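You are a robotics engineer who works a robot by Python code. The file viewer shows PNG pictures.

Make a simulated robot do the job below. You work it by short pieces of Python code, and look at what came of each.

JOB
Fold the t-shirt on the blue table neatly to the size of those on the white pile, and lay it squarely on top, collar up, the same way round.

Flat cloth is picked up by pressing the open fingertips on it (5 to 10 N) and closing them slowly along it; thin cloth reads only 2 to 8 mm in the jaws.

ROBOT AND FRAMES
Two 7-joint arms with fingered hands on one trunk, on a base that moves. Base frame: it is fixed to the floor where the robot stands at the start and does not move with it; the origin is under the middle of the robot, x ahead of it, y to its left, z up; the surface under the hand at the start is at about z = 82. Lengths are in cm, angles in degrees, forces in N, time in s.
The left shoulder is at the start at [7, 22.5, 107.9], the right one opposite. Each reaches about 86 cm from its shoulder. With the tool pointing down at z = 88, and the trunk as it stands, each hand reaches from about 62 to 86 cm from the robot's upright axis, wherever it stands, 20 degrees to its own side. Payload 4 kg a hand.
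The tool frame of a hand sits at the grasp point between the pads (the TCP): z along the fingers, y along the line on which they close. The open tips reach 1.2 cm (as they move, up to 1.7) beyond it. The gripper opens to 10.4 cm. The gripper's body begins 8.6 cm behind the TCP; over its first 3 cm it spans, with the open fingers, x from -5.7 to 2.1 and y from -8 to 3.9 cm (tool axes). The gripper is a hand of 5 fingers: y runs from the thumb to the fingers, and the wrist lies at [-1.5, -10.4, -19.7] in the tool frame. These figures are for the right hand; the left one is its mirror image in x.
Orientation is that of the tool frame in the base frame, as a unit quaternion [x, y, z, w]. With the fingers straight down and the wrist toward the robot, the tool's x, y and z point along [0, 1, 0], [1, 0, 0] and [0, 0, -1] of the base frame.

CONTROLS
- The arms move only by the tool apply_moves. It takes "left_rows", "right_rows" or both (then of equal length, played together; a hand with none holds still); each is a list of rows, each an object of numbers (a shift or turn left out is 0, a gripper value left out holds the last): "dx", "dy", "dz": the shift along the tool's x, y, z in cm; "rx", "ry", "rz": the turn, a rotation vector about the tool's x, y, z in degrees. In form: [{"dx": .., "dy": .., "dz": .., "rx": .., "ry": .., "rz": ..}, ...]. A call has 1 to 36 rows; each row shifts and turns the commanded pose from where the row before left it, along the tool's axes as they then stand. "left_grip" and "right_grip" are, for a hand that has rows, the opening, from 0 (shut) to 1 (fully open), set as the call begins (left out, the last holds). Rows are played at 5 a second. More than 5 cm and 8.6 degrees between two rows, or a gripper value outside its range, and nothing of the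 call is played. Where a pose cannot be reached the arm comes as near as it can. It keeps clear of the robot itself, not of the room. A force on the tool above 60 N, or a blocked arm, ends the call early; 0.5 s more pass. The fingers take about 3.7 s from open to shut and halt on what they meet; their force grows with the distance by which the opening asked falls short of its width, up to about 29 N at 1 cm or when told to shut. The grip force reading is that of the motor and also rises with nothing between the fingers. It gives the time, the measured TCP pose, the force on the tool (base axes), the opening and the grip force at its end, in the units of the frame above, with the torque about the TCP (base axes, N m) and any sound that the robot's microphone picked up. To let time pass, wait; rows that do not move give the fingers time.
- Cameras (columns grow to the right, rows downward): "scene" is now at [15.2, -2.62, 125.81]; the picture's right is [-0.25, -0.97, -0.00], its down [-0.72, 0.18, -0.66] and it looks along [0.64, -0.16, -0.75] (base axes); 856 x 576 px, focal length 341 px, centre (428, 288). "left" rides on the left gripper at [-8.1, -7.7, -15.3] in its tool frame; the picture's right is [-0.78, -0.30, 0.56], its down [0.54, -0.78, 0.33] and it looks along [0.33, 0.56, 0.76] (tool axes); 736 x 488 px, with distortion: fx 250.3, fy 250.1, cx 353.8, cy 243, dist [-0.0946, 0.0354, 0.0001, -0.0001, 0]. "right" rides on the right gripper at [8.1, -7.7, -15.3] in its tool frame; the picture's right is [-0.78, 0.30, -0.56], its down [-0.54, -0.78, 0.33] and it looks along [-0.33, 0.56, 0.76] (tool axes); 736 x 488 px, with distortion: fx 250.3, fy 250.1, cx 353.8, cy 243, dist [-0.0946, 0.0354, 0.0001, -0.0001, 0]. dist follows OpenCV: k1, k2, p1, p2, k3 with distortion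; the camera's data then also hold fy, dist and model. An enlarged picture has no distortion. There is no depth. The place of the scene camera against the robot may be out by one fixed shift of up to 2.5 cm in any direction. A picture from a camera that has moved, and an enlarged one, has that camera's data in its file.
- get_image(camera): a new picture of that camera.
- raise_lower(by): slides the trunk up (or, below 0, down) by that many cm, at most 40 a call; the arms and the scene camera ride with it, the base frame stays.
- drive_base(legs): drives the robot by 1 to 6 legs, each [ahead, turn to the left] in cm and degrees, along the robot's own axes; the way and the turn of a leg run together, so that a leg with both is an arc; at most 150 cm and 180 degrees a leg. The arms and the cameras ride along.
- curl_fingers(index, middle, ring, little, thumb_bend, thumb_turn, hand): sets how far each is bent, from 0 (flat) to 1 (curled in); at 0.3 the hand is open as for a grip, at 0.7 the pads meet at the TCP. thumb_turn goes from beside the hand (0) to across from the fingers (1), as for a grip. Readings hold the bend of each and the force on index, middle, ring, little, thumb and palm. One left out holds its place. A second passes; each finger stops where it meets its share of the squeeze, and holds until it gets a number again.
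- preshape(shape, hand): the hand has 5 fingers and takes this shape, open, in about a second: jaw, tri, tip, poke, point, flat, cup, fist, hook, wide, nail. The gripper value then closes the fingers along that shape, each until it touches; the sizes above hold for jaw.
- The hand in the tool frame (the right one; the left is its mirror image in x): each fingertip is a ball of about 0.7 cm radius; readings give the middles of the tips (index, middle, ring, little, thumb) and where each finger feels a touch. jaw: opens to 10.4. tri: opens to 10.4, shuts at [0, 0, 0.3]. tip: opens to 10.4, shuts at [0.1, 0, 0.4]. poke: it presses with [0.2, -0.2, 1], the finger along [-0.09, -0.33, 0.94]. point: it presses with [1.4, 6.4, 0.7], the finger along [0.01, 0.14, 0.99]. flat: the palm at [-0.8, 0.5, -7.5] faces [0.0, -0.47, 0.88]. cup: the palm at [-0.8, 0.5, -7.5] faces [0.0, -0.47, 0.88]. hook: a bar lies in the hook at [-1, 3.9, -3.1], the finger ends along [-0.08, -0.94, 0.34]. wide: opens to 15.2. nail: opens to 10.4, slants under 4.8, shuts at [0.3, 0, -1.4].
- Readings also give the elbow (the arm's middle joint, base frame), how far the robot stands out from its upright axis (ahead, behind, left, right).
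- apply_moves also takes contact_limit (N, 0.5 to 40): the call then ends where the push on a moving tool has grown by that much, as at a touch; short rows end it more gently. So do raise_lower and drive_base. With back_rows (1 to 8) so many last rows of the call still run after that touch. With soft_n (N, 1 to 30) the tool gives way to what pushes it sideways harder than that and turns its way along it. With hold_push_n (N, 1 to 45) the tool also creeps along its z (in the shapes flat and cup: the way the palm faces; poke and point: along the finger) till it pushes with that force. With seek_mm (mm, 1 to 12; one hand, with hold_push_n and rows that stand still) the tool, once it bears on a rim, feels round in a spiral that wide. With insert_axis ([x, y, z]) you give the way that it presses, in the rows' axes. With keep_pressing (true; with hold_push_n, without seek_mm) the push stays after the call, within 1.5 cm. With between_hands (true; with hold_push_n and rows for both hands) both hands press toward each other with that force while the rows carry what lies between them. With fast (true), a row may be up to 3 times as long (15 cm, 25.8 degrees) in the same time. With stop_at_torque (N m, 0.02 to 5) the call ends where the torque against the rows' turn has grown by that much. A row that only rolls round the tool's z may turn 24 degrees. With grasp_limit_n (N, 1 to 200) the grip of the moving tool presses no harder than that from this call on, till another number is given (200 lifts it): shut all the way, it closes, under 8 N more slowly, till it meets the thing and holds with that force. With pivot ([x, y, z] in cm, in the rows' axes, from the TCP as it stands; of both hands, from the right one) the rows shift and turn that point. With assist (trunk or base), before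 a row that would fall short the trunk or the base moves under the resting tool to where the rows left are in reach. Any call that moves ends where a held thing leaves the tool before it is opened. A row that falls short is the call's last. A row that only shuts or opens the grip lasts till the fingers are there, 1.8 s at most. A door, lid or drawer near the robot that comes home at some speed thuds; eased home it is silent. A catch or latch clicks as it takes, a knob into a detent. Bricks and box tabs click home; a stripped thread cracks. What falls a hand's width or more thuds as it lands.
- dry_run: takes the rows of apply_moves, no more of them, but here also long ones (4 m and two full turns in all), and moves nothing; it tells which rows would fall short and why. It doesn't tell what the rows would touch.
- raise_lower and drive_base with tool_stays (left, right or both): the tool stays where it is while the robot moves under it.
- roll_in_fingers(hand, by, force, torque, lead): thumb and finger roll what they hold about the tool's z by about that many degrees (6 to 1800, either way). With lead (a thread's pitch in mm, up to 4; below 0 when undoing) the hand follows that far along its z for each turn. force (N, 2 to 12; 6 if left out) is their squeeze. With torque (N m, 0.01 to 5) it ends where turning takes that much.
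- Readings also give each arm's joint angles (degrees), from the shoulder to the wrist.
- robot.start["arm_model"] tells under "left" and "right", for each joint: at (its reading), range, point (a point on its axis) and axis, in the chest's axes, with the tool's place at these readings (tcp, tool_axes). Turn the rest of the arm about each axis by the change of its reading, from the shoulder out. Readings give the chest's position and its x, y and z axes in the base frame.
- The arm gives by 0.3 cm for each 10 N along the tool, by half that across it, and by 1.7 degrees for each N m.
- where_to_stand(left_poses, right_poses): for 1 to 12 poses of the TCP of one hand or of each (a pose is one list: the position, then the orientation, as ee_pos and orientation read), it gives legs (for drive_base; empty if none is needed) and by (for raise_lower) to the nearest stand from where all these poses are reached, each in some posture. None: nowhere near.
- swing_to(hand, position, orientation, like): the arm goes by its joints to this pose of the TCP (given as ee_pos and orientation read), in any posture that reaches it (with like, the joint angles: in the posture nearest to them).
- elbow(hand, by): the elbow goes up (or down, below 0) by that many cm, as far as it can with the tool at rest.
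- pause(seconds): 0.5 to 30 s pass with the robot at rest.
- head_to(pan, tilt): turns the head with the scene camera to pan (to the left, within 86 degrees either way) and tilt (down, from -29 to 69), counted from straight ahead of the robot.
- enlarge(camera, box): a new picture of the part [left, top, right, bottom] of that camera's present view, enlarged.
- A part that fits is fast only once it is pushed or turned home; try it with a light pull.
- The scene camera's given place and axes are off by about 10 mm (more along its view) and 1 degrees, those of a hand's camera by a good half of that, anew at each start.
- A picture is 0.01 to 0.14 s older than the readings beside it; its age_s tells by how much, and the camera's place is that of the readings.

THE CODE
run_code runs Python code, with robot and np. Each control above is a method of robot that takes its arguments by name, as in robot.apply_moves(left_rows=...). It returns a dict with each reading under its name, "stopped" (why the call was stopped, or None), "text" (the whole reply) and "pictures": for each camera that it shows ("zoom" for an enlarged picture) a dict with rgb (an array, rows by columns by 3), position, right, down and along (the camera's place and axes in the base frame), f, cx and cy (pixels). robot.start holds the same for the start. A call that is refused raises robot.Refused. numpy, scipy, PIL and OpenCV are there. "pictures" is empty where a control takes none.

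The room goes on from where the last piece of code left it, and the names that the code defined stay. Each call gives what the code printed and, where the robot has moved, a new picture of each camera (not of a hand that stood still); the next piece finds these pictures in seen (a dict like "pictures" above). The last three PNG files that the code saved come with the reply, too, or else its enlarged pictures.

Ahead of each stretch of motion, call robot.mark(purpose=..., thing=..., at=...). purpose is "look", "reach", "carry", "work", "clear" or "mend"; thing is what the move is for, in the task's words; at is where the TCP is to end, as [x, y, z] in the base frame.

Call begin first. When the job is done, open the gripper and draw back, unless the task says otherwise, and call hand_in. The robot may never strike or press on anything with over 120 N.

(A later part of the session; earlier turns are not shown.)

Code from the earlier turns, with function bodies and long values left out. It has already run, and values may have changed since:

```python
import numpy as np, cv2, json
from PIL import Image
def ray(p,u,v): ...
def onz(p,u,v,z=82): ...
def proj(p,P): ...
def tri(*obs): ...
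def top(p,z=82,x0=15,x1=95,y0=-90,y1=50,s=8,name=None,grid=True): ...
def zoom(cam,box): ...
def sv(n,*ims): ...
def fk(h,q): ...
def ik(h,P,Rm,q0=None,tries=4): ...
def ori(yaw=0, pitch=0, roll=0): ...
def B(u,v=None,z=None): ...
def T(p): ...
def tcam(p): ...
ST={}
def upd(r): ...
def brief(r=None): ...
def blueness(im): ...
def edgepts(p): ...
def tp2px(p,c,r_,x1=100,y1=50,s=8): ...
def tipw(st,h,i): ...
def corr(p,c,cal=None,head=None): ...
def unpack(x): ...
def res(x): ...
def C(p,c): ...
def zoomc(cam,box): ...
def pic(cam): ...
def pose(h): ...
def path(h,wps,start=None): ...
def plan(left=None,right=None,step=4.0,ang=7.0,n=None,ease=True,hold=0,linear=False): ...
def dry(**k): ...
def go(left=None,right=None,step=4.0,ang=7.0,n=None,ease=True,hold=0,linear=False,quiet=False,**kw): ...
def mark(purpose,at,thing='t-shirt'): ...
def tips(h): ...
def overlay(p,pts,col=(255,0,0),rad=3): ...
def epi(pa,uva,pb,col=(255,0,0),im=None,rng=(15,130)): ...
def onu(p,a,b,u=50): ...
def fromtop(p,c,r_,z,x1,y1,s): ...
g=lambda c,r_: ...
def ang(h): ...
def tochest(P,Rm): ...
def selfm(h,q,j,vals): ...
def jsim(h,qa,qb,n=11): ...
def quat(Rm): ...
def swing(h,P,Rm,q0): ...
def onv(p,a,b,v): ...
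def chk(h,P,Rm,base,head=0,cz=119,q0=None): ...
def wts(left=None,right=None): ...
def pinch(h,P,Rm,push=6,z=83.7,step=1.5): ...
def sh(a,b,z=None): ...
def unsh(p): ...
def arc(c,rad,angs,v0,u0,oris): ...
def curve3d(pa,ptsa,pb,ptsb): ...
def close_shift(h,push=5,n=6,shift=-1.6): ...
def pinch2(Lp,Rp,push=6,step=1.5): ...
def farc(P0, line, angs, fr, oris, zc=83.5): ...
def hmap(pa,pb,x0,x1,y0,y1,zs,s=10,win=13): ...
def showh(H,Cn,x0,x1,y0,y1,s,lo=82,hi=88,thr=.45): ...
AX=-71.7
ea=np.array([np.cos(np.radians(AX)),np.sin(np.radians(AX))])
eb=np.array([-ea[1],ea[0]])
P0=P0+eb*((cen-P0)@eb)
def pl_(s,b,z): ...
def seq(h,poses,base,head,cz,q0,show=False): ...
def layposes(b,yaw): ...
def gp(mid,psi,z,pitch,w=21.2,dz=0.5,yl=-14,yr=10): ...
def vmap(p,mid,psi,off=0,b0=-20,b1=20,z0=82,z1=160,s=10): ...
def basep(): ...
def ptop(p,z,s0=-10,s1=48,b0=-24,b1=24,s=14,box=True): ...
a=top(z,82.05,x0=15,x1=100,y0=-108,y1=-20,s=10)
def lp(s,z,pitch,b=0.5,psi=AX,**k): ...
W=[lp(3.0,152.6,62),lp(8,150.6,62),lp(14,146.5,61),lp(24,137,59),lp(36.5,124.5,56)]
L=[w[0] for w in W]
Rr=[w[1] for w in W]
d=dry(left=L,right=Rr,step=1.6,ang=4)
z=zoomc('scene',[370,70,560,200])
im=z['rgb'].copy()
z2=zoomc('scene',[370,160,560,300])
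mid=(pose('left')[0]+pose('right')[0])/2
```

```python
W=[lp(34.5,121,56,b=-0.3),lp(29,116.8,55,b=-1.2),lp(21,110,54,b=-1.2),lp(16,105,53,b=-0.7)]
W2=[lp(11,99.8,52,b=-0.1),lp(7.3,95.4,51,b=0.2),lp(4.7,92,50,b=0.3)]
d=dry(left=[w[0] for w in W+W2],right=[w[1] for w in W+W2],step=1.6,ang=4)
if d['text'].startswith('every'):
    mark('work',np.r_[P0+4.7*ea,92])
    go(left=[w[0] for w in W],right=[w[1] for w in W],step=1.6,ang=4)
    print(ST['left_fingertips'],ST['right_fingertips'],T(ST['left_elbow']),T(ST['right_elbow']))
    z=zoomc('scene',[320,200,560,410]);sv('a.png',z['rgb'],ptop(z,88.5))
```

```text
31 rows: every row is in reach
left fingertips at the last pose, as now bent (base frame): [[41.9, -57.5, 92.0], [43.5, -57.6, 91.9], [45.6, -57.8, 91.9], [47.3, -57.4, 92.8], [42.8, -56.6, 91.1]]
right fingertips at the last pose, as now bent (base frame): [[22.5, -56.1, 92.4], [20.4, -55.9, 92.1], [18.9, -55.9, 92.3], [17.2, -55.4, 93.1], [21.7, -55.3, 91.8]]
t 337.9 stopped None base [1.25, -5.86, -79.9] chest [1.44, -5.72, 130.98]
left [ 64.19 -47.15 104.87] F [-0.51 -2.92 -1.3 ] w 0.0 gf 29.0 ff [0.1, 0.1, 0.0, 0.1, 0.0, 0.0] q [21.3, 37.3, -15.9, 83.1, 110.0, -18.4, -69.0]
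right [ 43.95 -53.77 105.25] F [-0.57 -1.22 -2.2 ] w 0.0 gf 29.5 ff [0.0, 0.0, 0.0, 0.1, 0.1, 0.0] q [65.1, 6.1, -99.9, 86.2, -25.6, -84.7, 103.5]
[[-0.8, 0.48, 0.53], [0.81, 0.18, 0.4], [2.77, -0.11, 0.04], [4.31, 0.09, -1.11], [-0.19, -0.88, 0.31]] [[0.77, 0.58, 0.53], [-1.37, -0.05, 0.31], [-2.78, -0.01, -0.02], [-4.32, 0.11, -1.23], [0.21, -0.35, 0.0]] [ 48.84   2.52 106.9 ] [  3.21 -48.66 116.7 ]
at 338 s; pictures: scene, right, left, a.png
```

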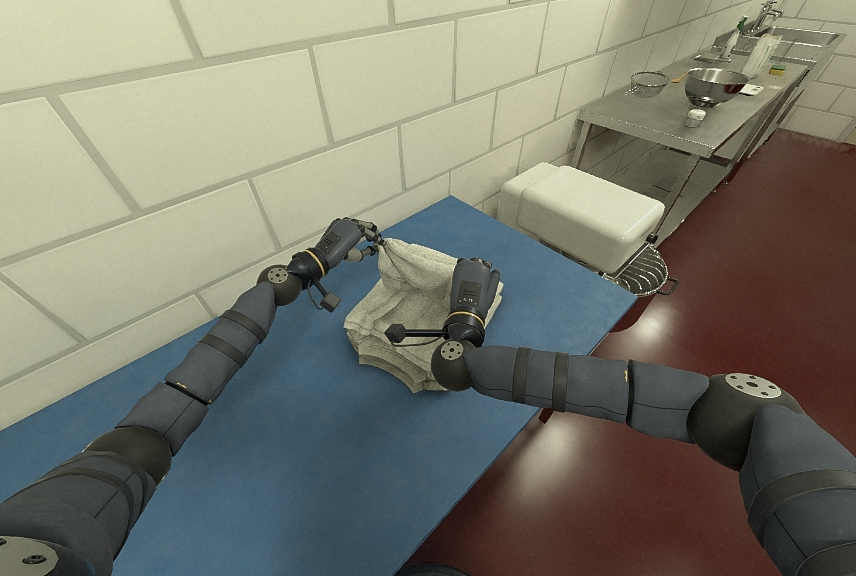

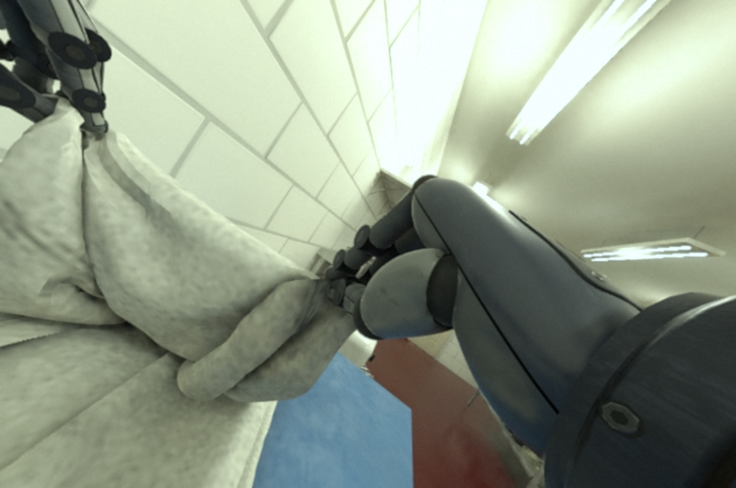

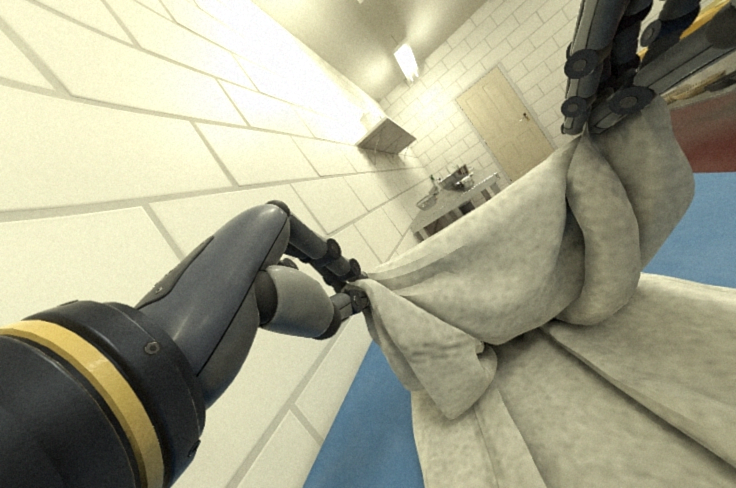

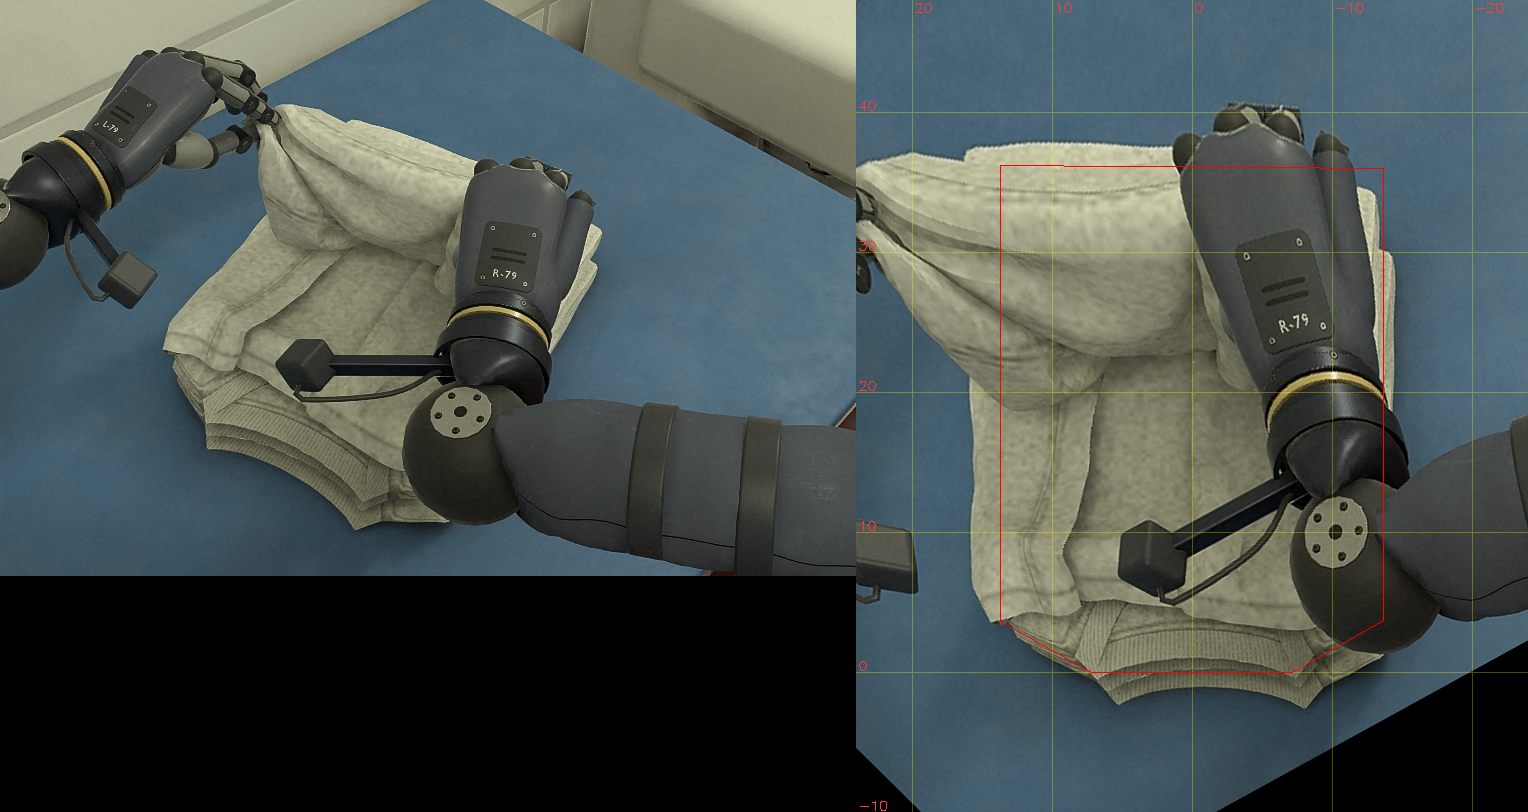

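```python
W2=[lp(11,99.6,52,b=-0.1),lp(7.2,95.3,51,b=0.3),lp(4.5,92.2,50,b=0.5)]
d=dry(left=[w[0] for w in W2],right=[w[1] for w in W2],step=1.6,ang=4)
if d['text'].startswith('every'):
    go(left=[w[0] for w in W2],right=[w[1] for w in W2],step=1.6,ang=4)
    print(ST['left_fingertips'],ST['right_fingertips'],T(ST['left_elbow']),T(ST['right_elbow']))
    z=zoomc('scene',[320,230,560,420]);sv('a.png',z['rgb'],ptop(z,90))
```

```text
13 rows: every row is in reach
left fingertips at the last pose, as now bent (base frame): [[41.9, -57.5, 92.0], [43.5, -57.7, 91.8], [45.6, -57.9, 91.9], [47.3, -57.4, 92.8], [42.8, -56.6, 91.1]]
right fingertips at the last pose, as now bent (base frame): [[22.7, -56.1, 92.6], [20.5, -55.9, 92.2], [19.0, -56.0, 92.4], [17.4, -55.4, 93.3], [21.8, -55.3, 92.1]]
t 340.9 stopped None base [1.25, -5.87, -79.9] chest [1.42, -5.73, 131.06]
left [ 61.64 -36.    91.96] F [ 0.33 -3.88  0.2 ] w 0.0 gf 28.5 ff [0.0, 0.0, 0.1, 0.1, 0.0, 0.0] q [-1.0, 26.6, 5.0, 81.7, 121.2, -33.7, -96.8]
right [ 41.52 -42.74  92.4 ] F [ 0.09 -2.02 -1.8 ] w 0.0 gf 28.9 ff [0.0, 0.0, 0.0, 0.1, 0.0, 0.0] q [46.2, -1.9, -104.7, 77.5, -38.8, -90.7, 107.9]
[[-0.8, 0.48, 0.53], [0.81, 0.18, 0.4], [2.77, -0.11, 0.04], [4.31, 0.09, -1.11], [-0.19, -0.88, 0.31]] [[0.77, 0.58, 0.53], [-1.37, -0.05, 0.31], [-2.78, -0.01, -0.02], [-4.32, 0.11, -1.23], [0.21, -0.35, 0.0]] [ 39.64   8.42 101.6 ] [  3.59 -40.8  107.9 ]
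at 341 s; pictures: scene, right, left, a.png
```

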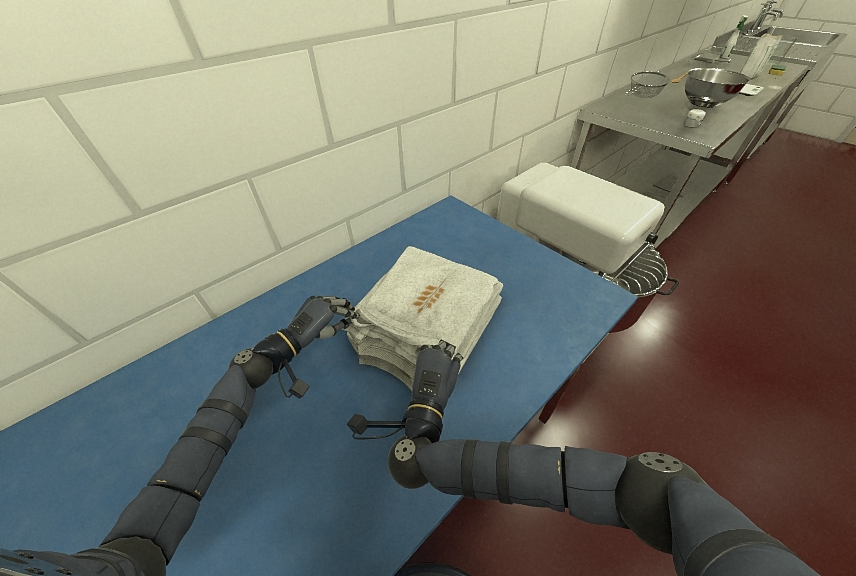

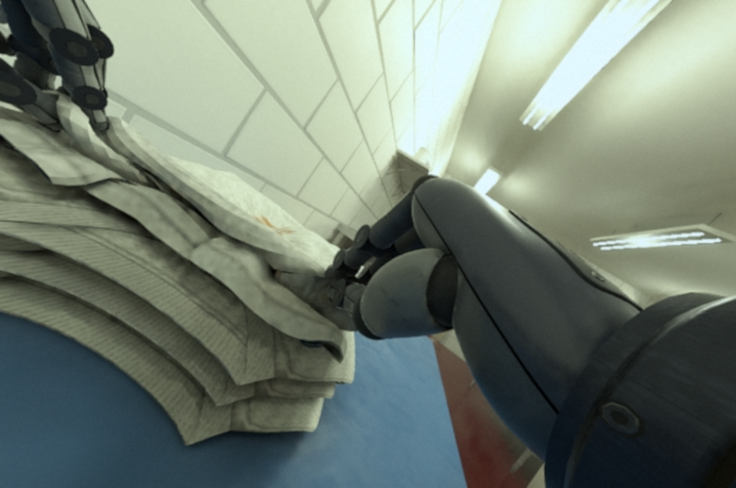

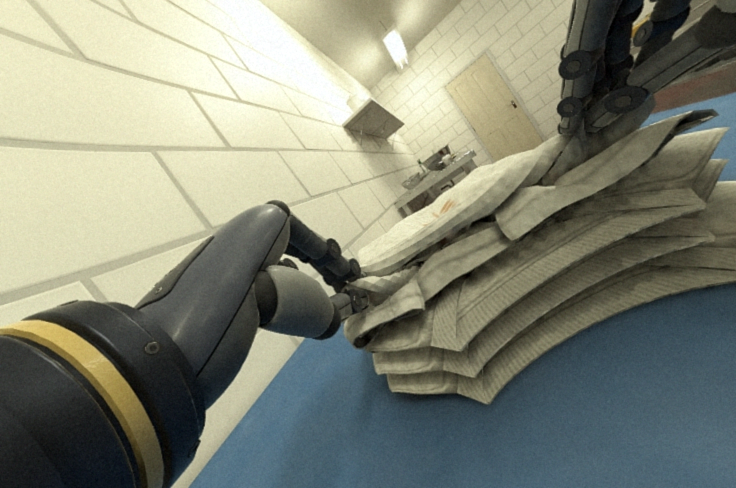

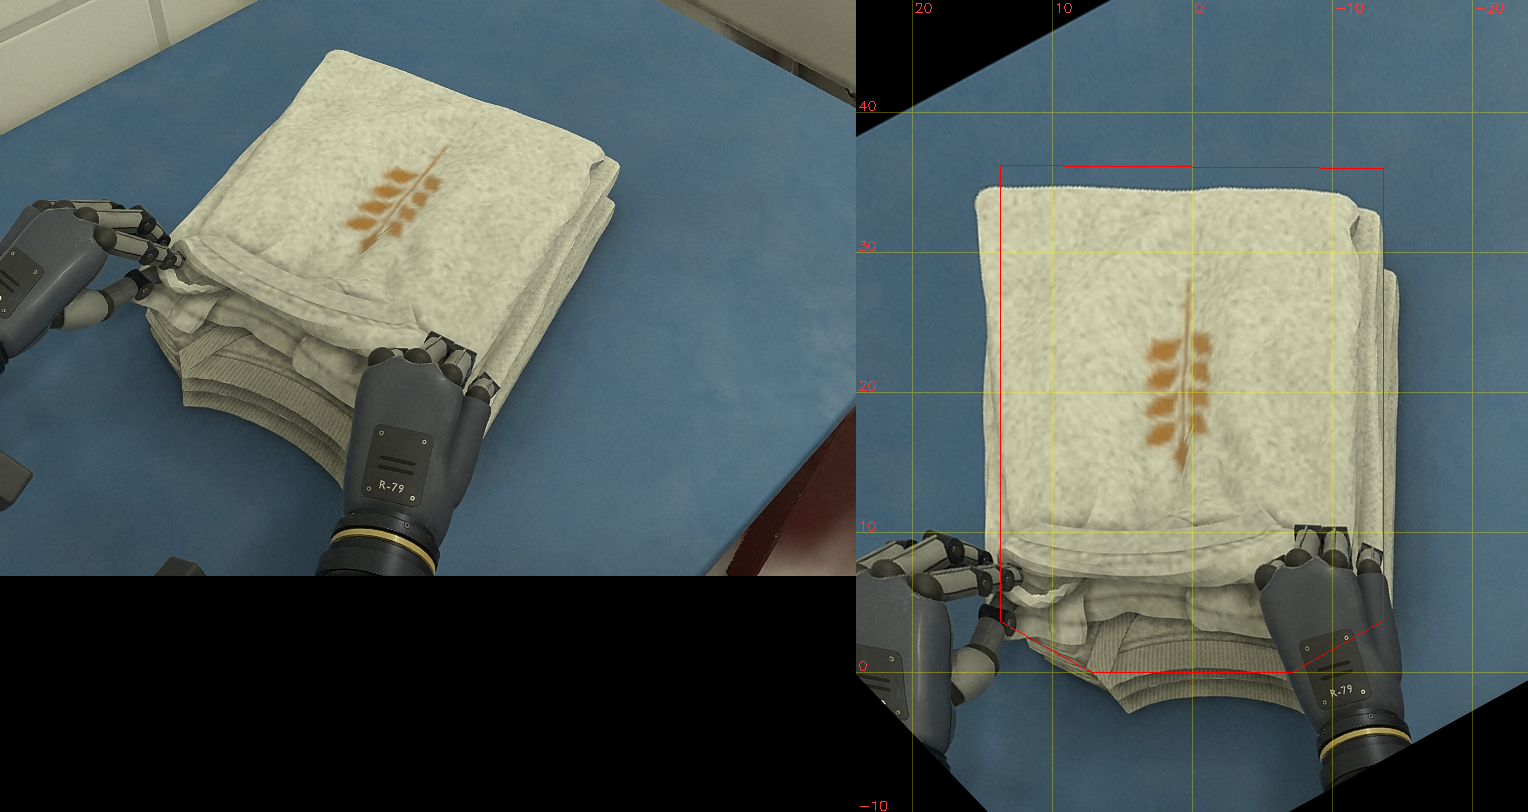

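```python
mark('clear',np.r_[P0+1*ea,97])
rows=[{'dy':0.35}]*3+[{'dx':0}]
r=upd(robot.apply_moves(left_rows=rows,right_rows=rows,left_grip=0.22,right_grip=0.22));brief(r)
W=[lp(2.6,93.6,49,b=0.5),lp(0.5,96,42,b=0.5),lp(3,99,22,b=0.5,w=21)]
d=dry(left=[w[0] for w in W],right=[w[1] for w in W],step=1.8,ang=5)
if d['text'].startswith('every'):
    go(left=[w[0] for w in W],right=[w[1] for w in W],step=1.8,ang=5)
    z=zoomc('scene',[320,230,560,420]);sv('a.png',z['rgb'],ptop(z,90.5))
    sv('b.png',ptop(pic('left'),90.5,s0=-6,s1=24,b0=-17,b1=17,s=22),ptop(pic('right'),90.5,s0=-6,s1=24,b0=-17,b1=17,s=22))
```

```text
t 342.4 stopped None base [1.25, -5.86, -79.9] chest [1.43, -5.71, 131.09]
left [ 61.72 -36.64  92.78] F [-0.68 -3.54 -1.2 ] w 2.36 gf 5.3 ff [0.0, 0.0, 0.0, 0.0, 0.0, 0.0] q [-0.2, 27.5, 3.8, 82.6, 120.3, -32.4, -94.8]
right [ 41.86 -43.23  93.26] F [ 0.99 -1.32 -1.1 ] w 2.39 gf 0.0 ff [0.0, 0.0, 0.0, 0.1, 0.0, 0.0] q [44.6, -1.1, -100.7, 78.3, -41.3, -88.6, 105.0]
10 rows: every row is in reach
left fingertips at the last pose, as now bent (base frame): [[41.9, -57.1, 99.0], [43.5, -57.5, 99.1], [45.1, -57.7, 99.3], [46.7, -57.9, 100.5], [43.1, -54.5, 98.2]]
right fingertips at the last pose, as now bent (base frame): [[23.0, -55.7, 99.6], [21.3, -56.0, 99.6], [19.6, -56.2, 99.9], [18.1, -56.2, 101.1], [21.7, -52.2, 98.2]]
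t 343.9 stopped stopped in row 5 (left hand): the held thing left the tool; the commanded pose is now the measured one base [1.25, -5.86, -79.9] chest [1.49, -5.7, 131.02]
left [ 60.54 -32.35  95.29] F [ 0.56 -2.37 -0.4 ] w 2.43 gf 0.2 ff [0.0, 0.0, 0.0, 0.0, 0.0, 0.0] q [-9.4, 42.9, -0.9, 96.8, 117.2, -20.9, -77.9]
right [ 40.37 -38.98  95.83] F [ 0.98 -2.08 -1.2 ] w 2.36 gf 0.1 ff [0.0, 0.0, 0.1, 0.1, 0.1, 0.1] q [43.6, -1.0, -97.4, 89.9, -36.2, -95.0, 95.1]
at 344 s; pictures: scene, right, left, a.png, b.png
```

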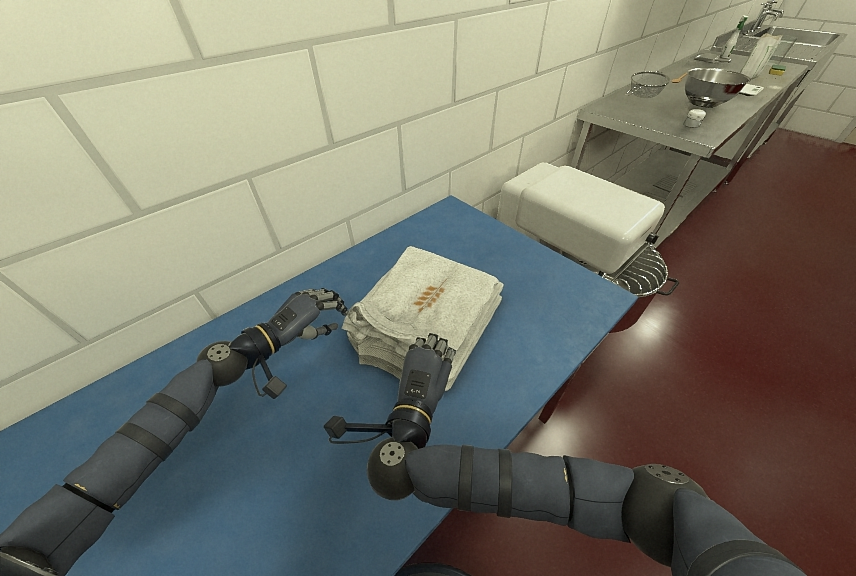

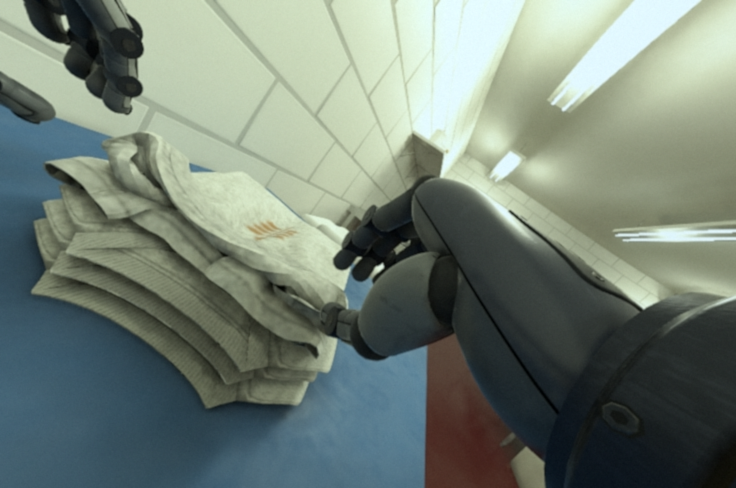

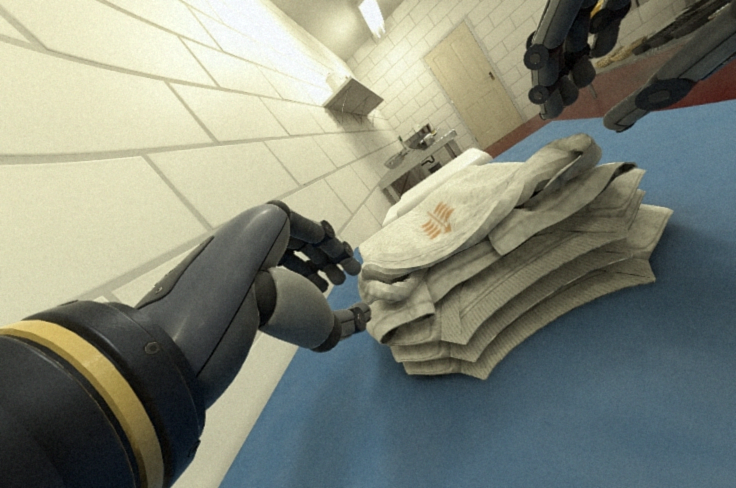

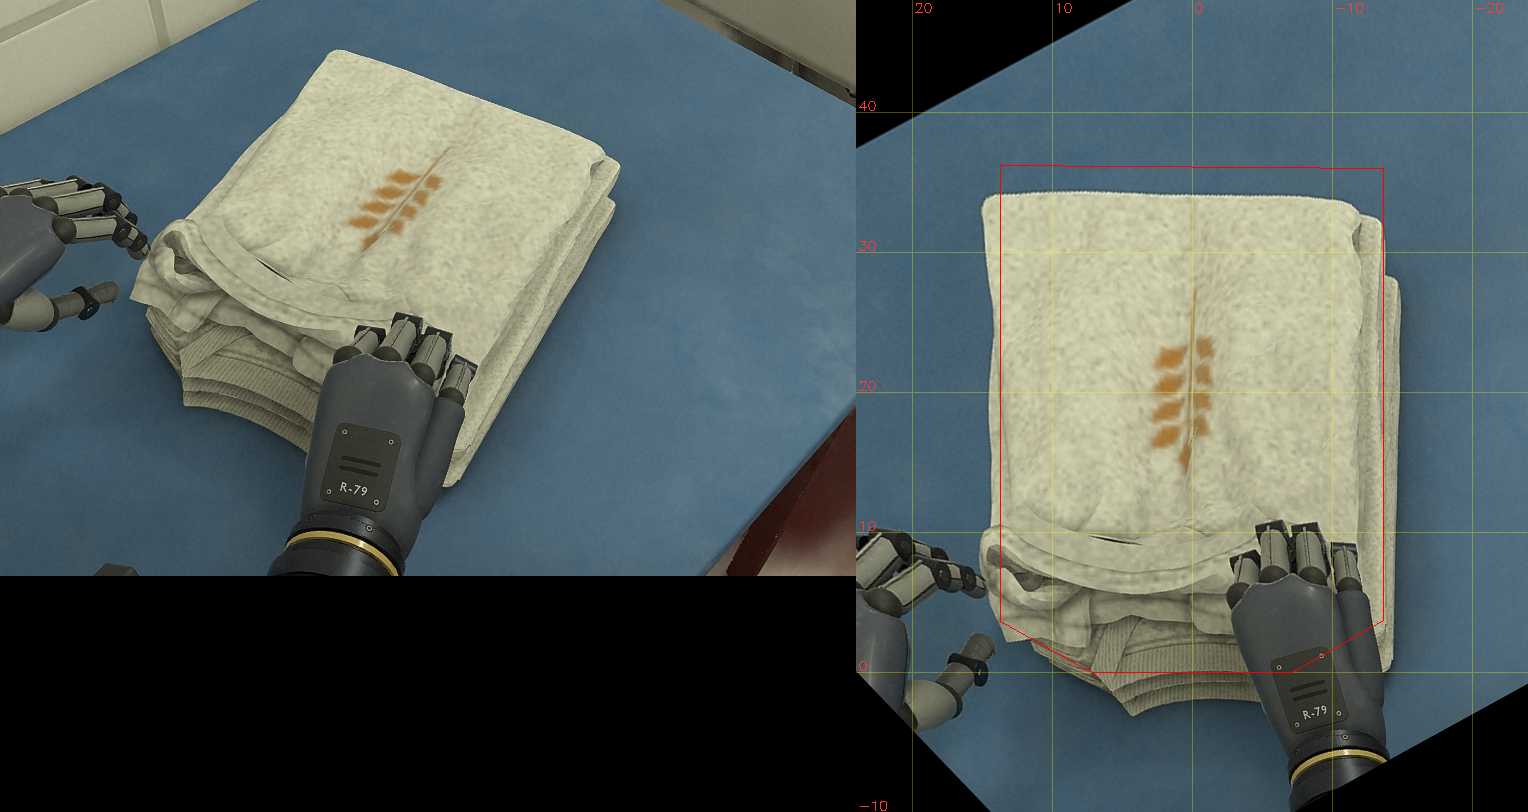

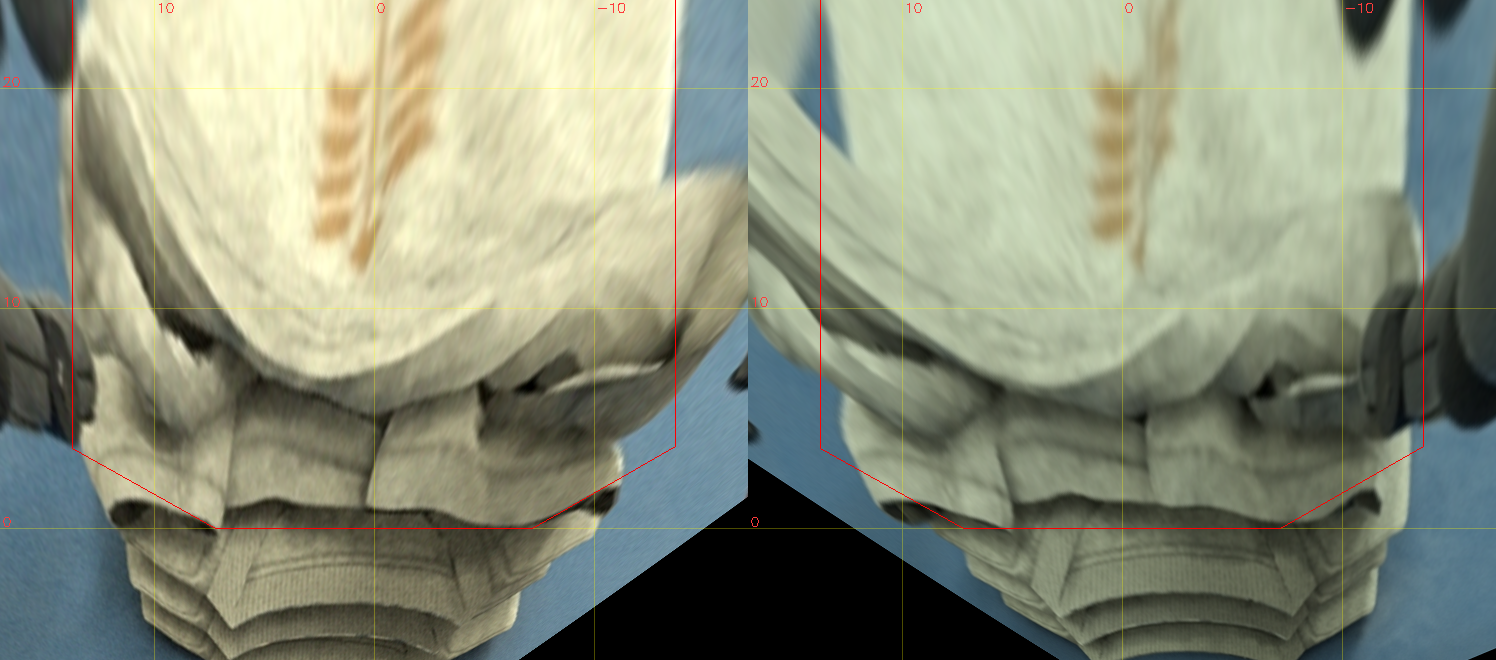

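```python
mark('mend',np.r_[P0+6*ea,98],thing='t-shirt collar')
W=[lp(2,98,32,b=0.5,w=21),lp(7,99,14,b=0.5,w=20,dz=0,yl=-16,yr=18)]
d=dry(left=[w[0] for w in W],right=[w[1] for w in W],step=2,ang=6)
if d['text'].startswith('every'):
    go(left=[w[0] for w in W],right=[w[1] for w in W],step=2,ang=6)
    pl=pic('left');pr=pic('right');print(pl['position'],pr['position'])
    sv('b.png',ptop(pl,91,s0=-6,s1=20,b0=-17,b1=17,s=24),ptop(pr,91,s0=-6,s1=20,b0=-17,b1=17,s=24))
```

```text
7 rows: every row is in reach
left fingertips at the last pose, as now bent (base frame): [[40.9, -60.9, 99.0], [42.4, -61.6, 99.0], [43.9, -62.1, 99.4], [45.5, -62.6, 100.6], [42.7, -57.7, 98.3]]
right fingertips at the last pose, as now bent (base frame): [[23.2, -59.6, 99.0], [21.5, -60.0, 99.0], [19.9, -60.3, 99.4], [18.4, -60.6, 100.6], [21.7, -56.1, 98.2]]
t 347.4 stopped None base [1.25, -5.86, -79.9] chest [1.43, -5.71, 131.01]
left [ 61.79 -38.51  99.01] F [ 0.41 -1.24 -0.4 ] w 2.47 gf 0.1 ff [0.1, 0.0, 0.0, 0.1, 0.1, 0.0] q [105.8, 57.5, -141.7, 93.2, 154.7, -1.4, -57.2]
right [ 42.82 -44.79  98.9 ] F [ 2.24 -0.69 -0.2 ] w 2.36 gf 0.1 ff [0.1, 0.0, 0.0, 0.0, 0.0, 0.0] q [51.5, 0.8, -75.2, 89.7, 1.2, -86.3, 72.9]
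[ 52.76 -27.64 112.46] [ 42.32 -32.85 110.98]
at 347 s; pictures: scene, right, left, b.png
```

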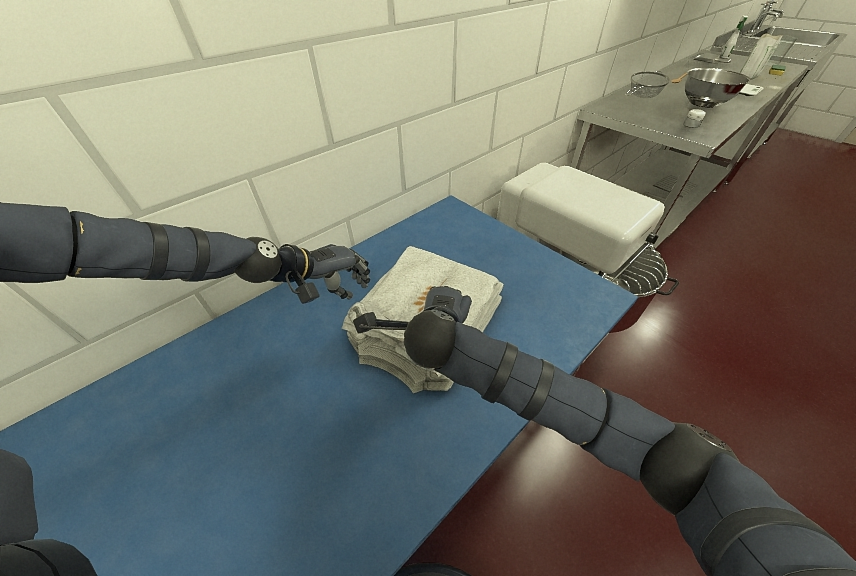

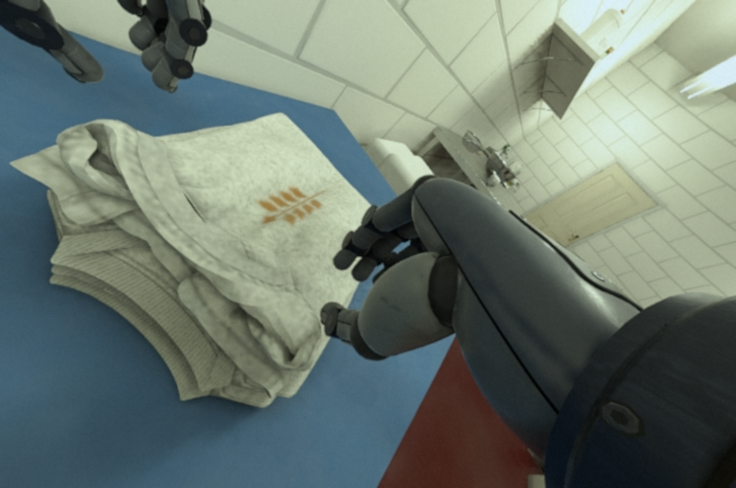

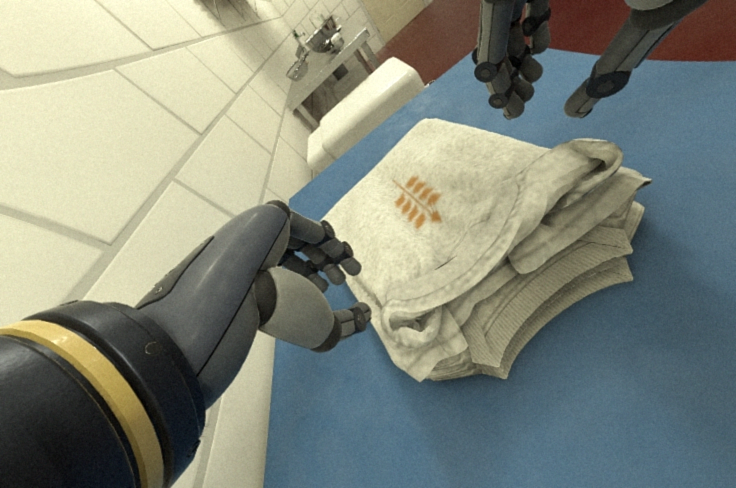

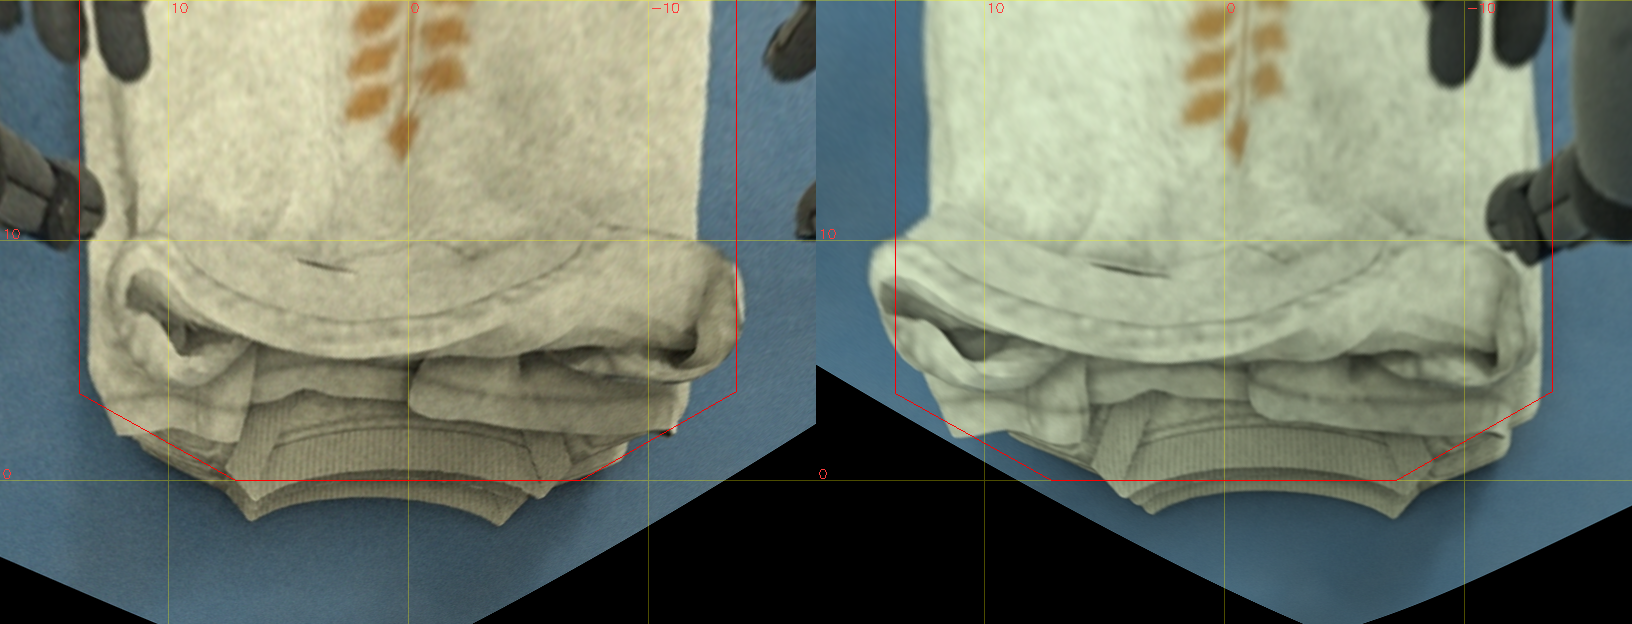

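```python
def phmap(pa,pb,zs,s0,s1,b0,b1,s=24,win=14):
    ss=np.arange(s1,s0,-1/s);bs=np.arange(b1,b0,-1/s);Bb,S=np.meshgrid(bs,ss);sc=[];ims=[]
    XY=P0+S.ravel()[:,None]*ea+Bb.ravel()[:,None]*eb
    for z in zs:
        g=[]
        for i,p in enumerate((pa,pb)):
            uv=proj(p,np.c_[XY,np.full(S.size,z)]).astype(np.float32)
            im=cv2.remap(p['rgb'],uv[:,0].reshape(S.shape),uv[:,1].reshape(S.shape),cv2.INTER_CUBIC)
            if i==0: ims.append(im)
            a=cv2.GaussianBlur(im.astype(np.float32).mean(2),(0,0),1.5);g.append(a-cv2.GaussianBlur(a,(0,0),9))
        G=lambda x:cv2.GaussianBlur(x,(0,0),win/2)
        sc.append(G(g[0]*g[1])/np.sqrt(G(g[0]**2)*G(g[1]**2)+1e-6))
    sc=np.array(sc);k=sc.argmax(0);H=np.array(zs)[k];Cn=sc.max(0)
    im=cv2.applyColorMap(np.uint8(np.clip((H-zs[0])/(zs[-1]-zs[0]),0,1)*255),cv2.COLORMAP_JET)[:,:,::-1].copy();im[Cn<.55]=0
    orth=np.take_along_axis(np.array(ims),k[None,:,:,None],0)[0]
    st=max(1,int(round(30/s)))
    for s_ in range(int(s0)+1,int(s1),st):
        for b_ in range(int(b0)+1,int(b1),2*st):
            r_,c_=int((s1-s_)*s),int((b1-b_)*s)
            if Cn[r_,c_]>.55: cv2.putText(im,'%.1f'%H[r_,c_],(c_-16,r_+4),0,0.42,(255,255,255) if H[r_,c_]<zs[0]+.3*(zs[-1]-zs[0]) else (0,0,0),1)
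        cv2.putText(orth,str(s_),(2,int((s1-s_)*s)+4),0,0.42,(255,0,0),1)
    for b_ in range(int(b0)+1,int(b1),2*st): cv2.putText(orth,str(b_),(int((b1-b_)*s)-6,12),0,0.42,(255,0,0),1)
    return im,orth,H,Cn
zl=zoomc('left',[360,110,680,400]);zr=zoomc('right',[0,90,380,420])
im,orth,H,Cn=phmap(zl,zr,np.arange(86,95,.12),-1,17,-15,15,s=28,win=16)
Image.fromarray(np.vstack([im,orth])).save('a.png');sv('b.png',zl['rgb'],zr['rgb'])
```

```text
at 347 s; pictures: a.png, b.png
```

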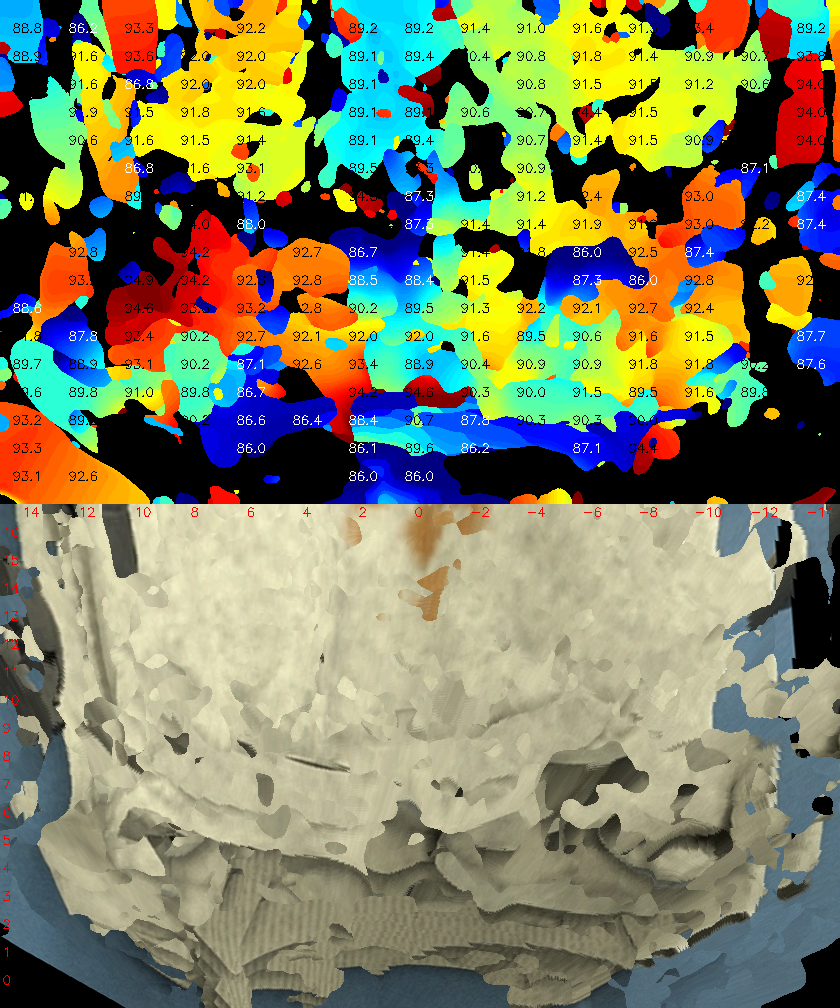

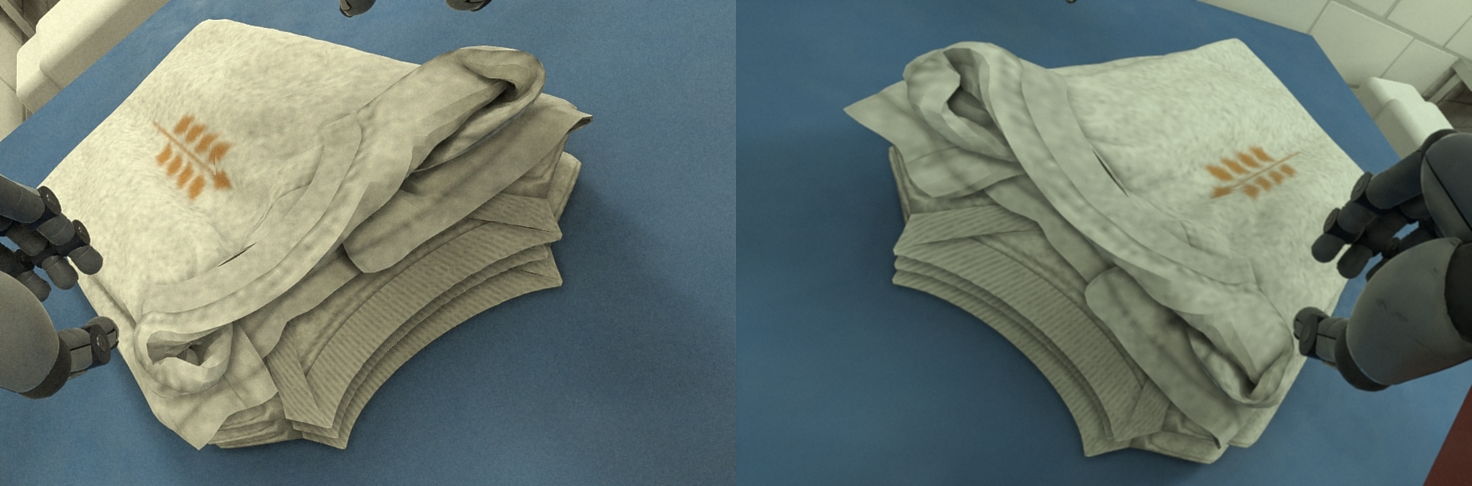

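```python
def sb(p): p=np.array(p);return np.array([(p[:2]-P0)@ea,(p[:2]-P0)@eb,p[2]])
for n,a,b in[('Ltip',(143,288),(330,88)),('Rtip',(355,112),(517,263)),('slit1',(219,265),(358,152)),('slit2',(255,243),(389,191)),('logo tip',(232,188),(476,197)),('hemL',(200,449),(109,108)),('pile Ltip',(336,427),(157,254)),('hemR',(591,116),(484,447))]:
    o=tri((zl,*a),(zr,*b));print(n,sb(o[0] if isinstance(o,tuple) else o),o[1] if isinstance(o,tuple) else '')
z1=zoomc('left',[400,190,560,340]);z2=zoomc('right',[90,120,310,360]);z3=zoomc('left',[470,130,630,270])
from PIL import ImageOps
enh=lambda a:np.array(ImageOps.autocontrast(Image.fromarray(a),cutoff=1))
sv('a.png',enh(z1['rgb']),enh(z3['rgb']));sv('b.png',enh(z2['rgb']))
```

```text
Ltip [ 9.85  9.01 93.1 ] [0.33, 0.33]
Rtip [ 8.73 -6.17 94.  ] [0.3, 0.3]
slit1 [ 8.01  4.71 92.61] [0.03, 0.03]
slit2 [ 8.2   2.28 91.6 ] [0.0, 0.0]
logo tip [14.61 -0.15 89.4 ] [0.03, 0.03]
hemL [ 2.29 12.4  89.78] [0.01, 0.01]
pile Ltip [ 0.07  6.39 86.69] [0.01, 0.01]
hemR [  2.28 -11.96  89.83] [0.07, 0.07]
at 347 s; pictures: a.png, b.png
```

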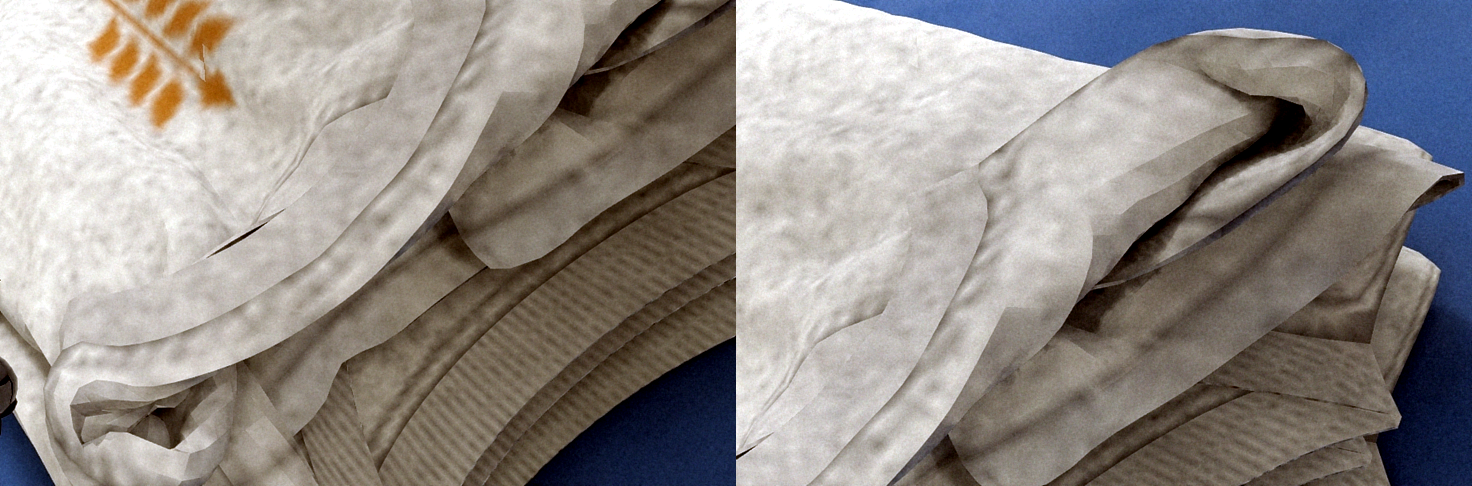

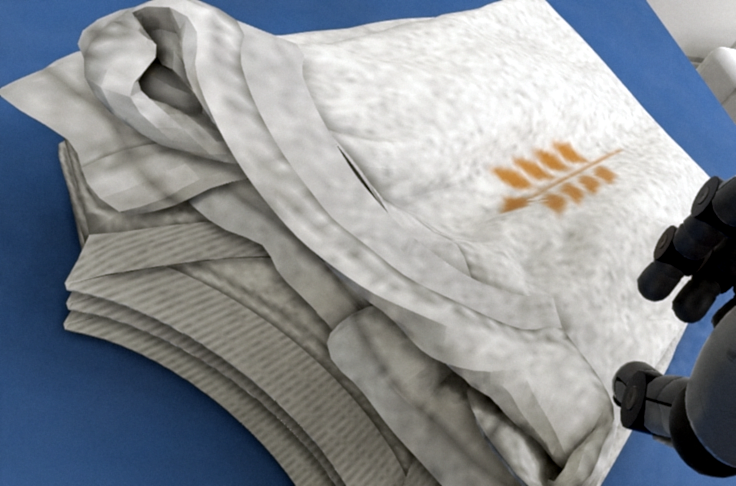

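```python
def fp(h,s,b,z,dyaw,pitch=2,roll=0):
    Rm=ori(AX+dyaw,pitch,roll);t=np.array([-0.6 if h=='left' else 0.6,5.9,0.3])
    return (pl_(s,b,z)-Rm@t,Rm)
L=[fp('left',12.3,6.8,96.5,-23,4),fp('left',12.0,6.7,92.6,-24)]
Rr=[fp('right',12.3,-4.2,96,25,4),fp('right',12.0,-4.1,91.8,26)]
L2=[fp('left',s,6.8,z,-24) for s,z in[(8,92.6),(5,92.7),(1.5,91.7),(-2,91.1)]]
R2=[fp('right',s,-4.2,z,26) for s,z in[(8,91.8),(5,92.0),(1.5,91.3),(-2,90.8)]]
seq('left',L+L2,(3.45,-4.96),-57.2,131,ST['left_joint angles'],True)
d=dry(left=L+L2,right=Rr+R2,step=1.6,ang=5)
if d['text'].startswith('every'):
    mark('mend',Rr[-1][0],thing='t-shirt collar')
    go(left=L[:1],right=Rr[:1],step=1.6,ang=4,left_grip=1.0,right_grip=1.0,hold=6)
    print([sb(t) for t in tips('left')],[sb(t) for t in tips('right')])
```

```text
l [ 61. -39.  96.] 0.0 [  96.   55. -128.   86.  119.  -18.  -28.] [ 59.  -1. 132.]
    l [ 61. -39.  93.] 0.0 [  82.   56. -113.   82.  109.  -23.  -26.] [ 59.  -1. 128.]
    l [ 60. -35.  93.] 0.0 [  75.   63. -103.   90.   96.  -25.  -19.] [ 59.   4. 126.]
    l [ 59. -32.  93.] 0.0 [ 64.  69. -90.  96.  88. -28. -17.] [ 58.   7. 125.]
    l [ 58. -29.  92.] 0.0 [ 46.  73. -73. 101.  83. -30. -17.] [ 57.  11. 123.]
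    l [ 57. -25.  91.] 0.0 [ 29.  76. -58. 105.  81. -29. -17.] [ 56.  14. 123.]
16 rows: every row is in reach
left fingertips at the last pose, as now bent (base frame): [[41.1, -46.6, 90.8], [42.6, -47.5, 90.8], [44.0, -48.3, 91.2], [45.3, -49.2, 92.5], [43.5, -43.6, 90.9]]
right fingertips at the last pose, as now bent (base frame): [[26.7, -45.6, 90.7], [25.1, -46.2, 90.7], [23.6, -46.8, 91.1], [22.2, -47.5, 92.3], [24.8, -42.2, 90.7]]
t 349.9 stopped None base [1.25, -5.86, -79.9] chest [1.44, -5.72, 130.98]
left [ 61.08 -38.89  96.34] F [ 0.52 -0.98 -0.8 ] w 9.73 gf 0.1 ff [0.1, 0.1, 0.0, 0.0, 0.1, 0.0] q [103.7, 50.1, -141.7, 85.5, 141.9, -12.9, -45.1]
right [ 45.11 -44.28  95.92] F [ 2.64 -0.08  1.1 ] w 9.46 gf 0.1 ff [0.0, 0.0, 0.0, 0.0, 0.0, 0.0] q [56.1, -1.7, -76.3, 78.7, 16.9, -77.4, 66.2]
[array([12.2 ,  6.72, 96.42]), array([12.94,  8.3 , 96.27]), array([13.61,  9.93, 96.74]), array([13.95, 11.47, 98.59]), array([ 1.68, 11.88, 95.74])] [array([12.21, -4.17, 96.07]), array([13.07, -5.69, 96.04]), array([13.83, -7.29, 96.32]), array([14.06, -8.76, 98.16]), array([ 1.91, -9.7 , 95.48])]
at 350 s; pictures: scene, right, left
```

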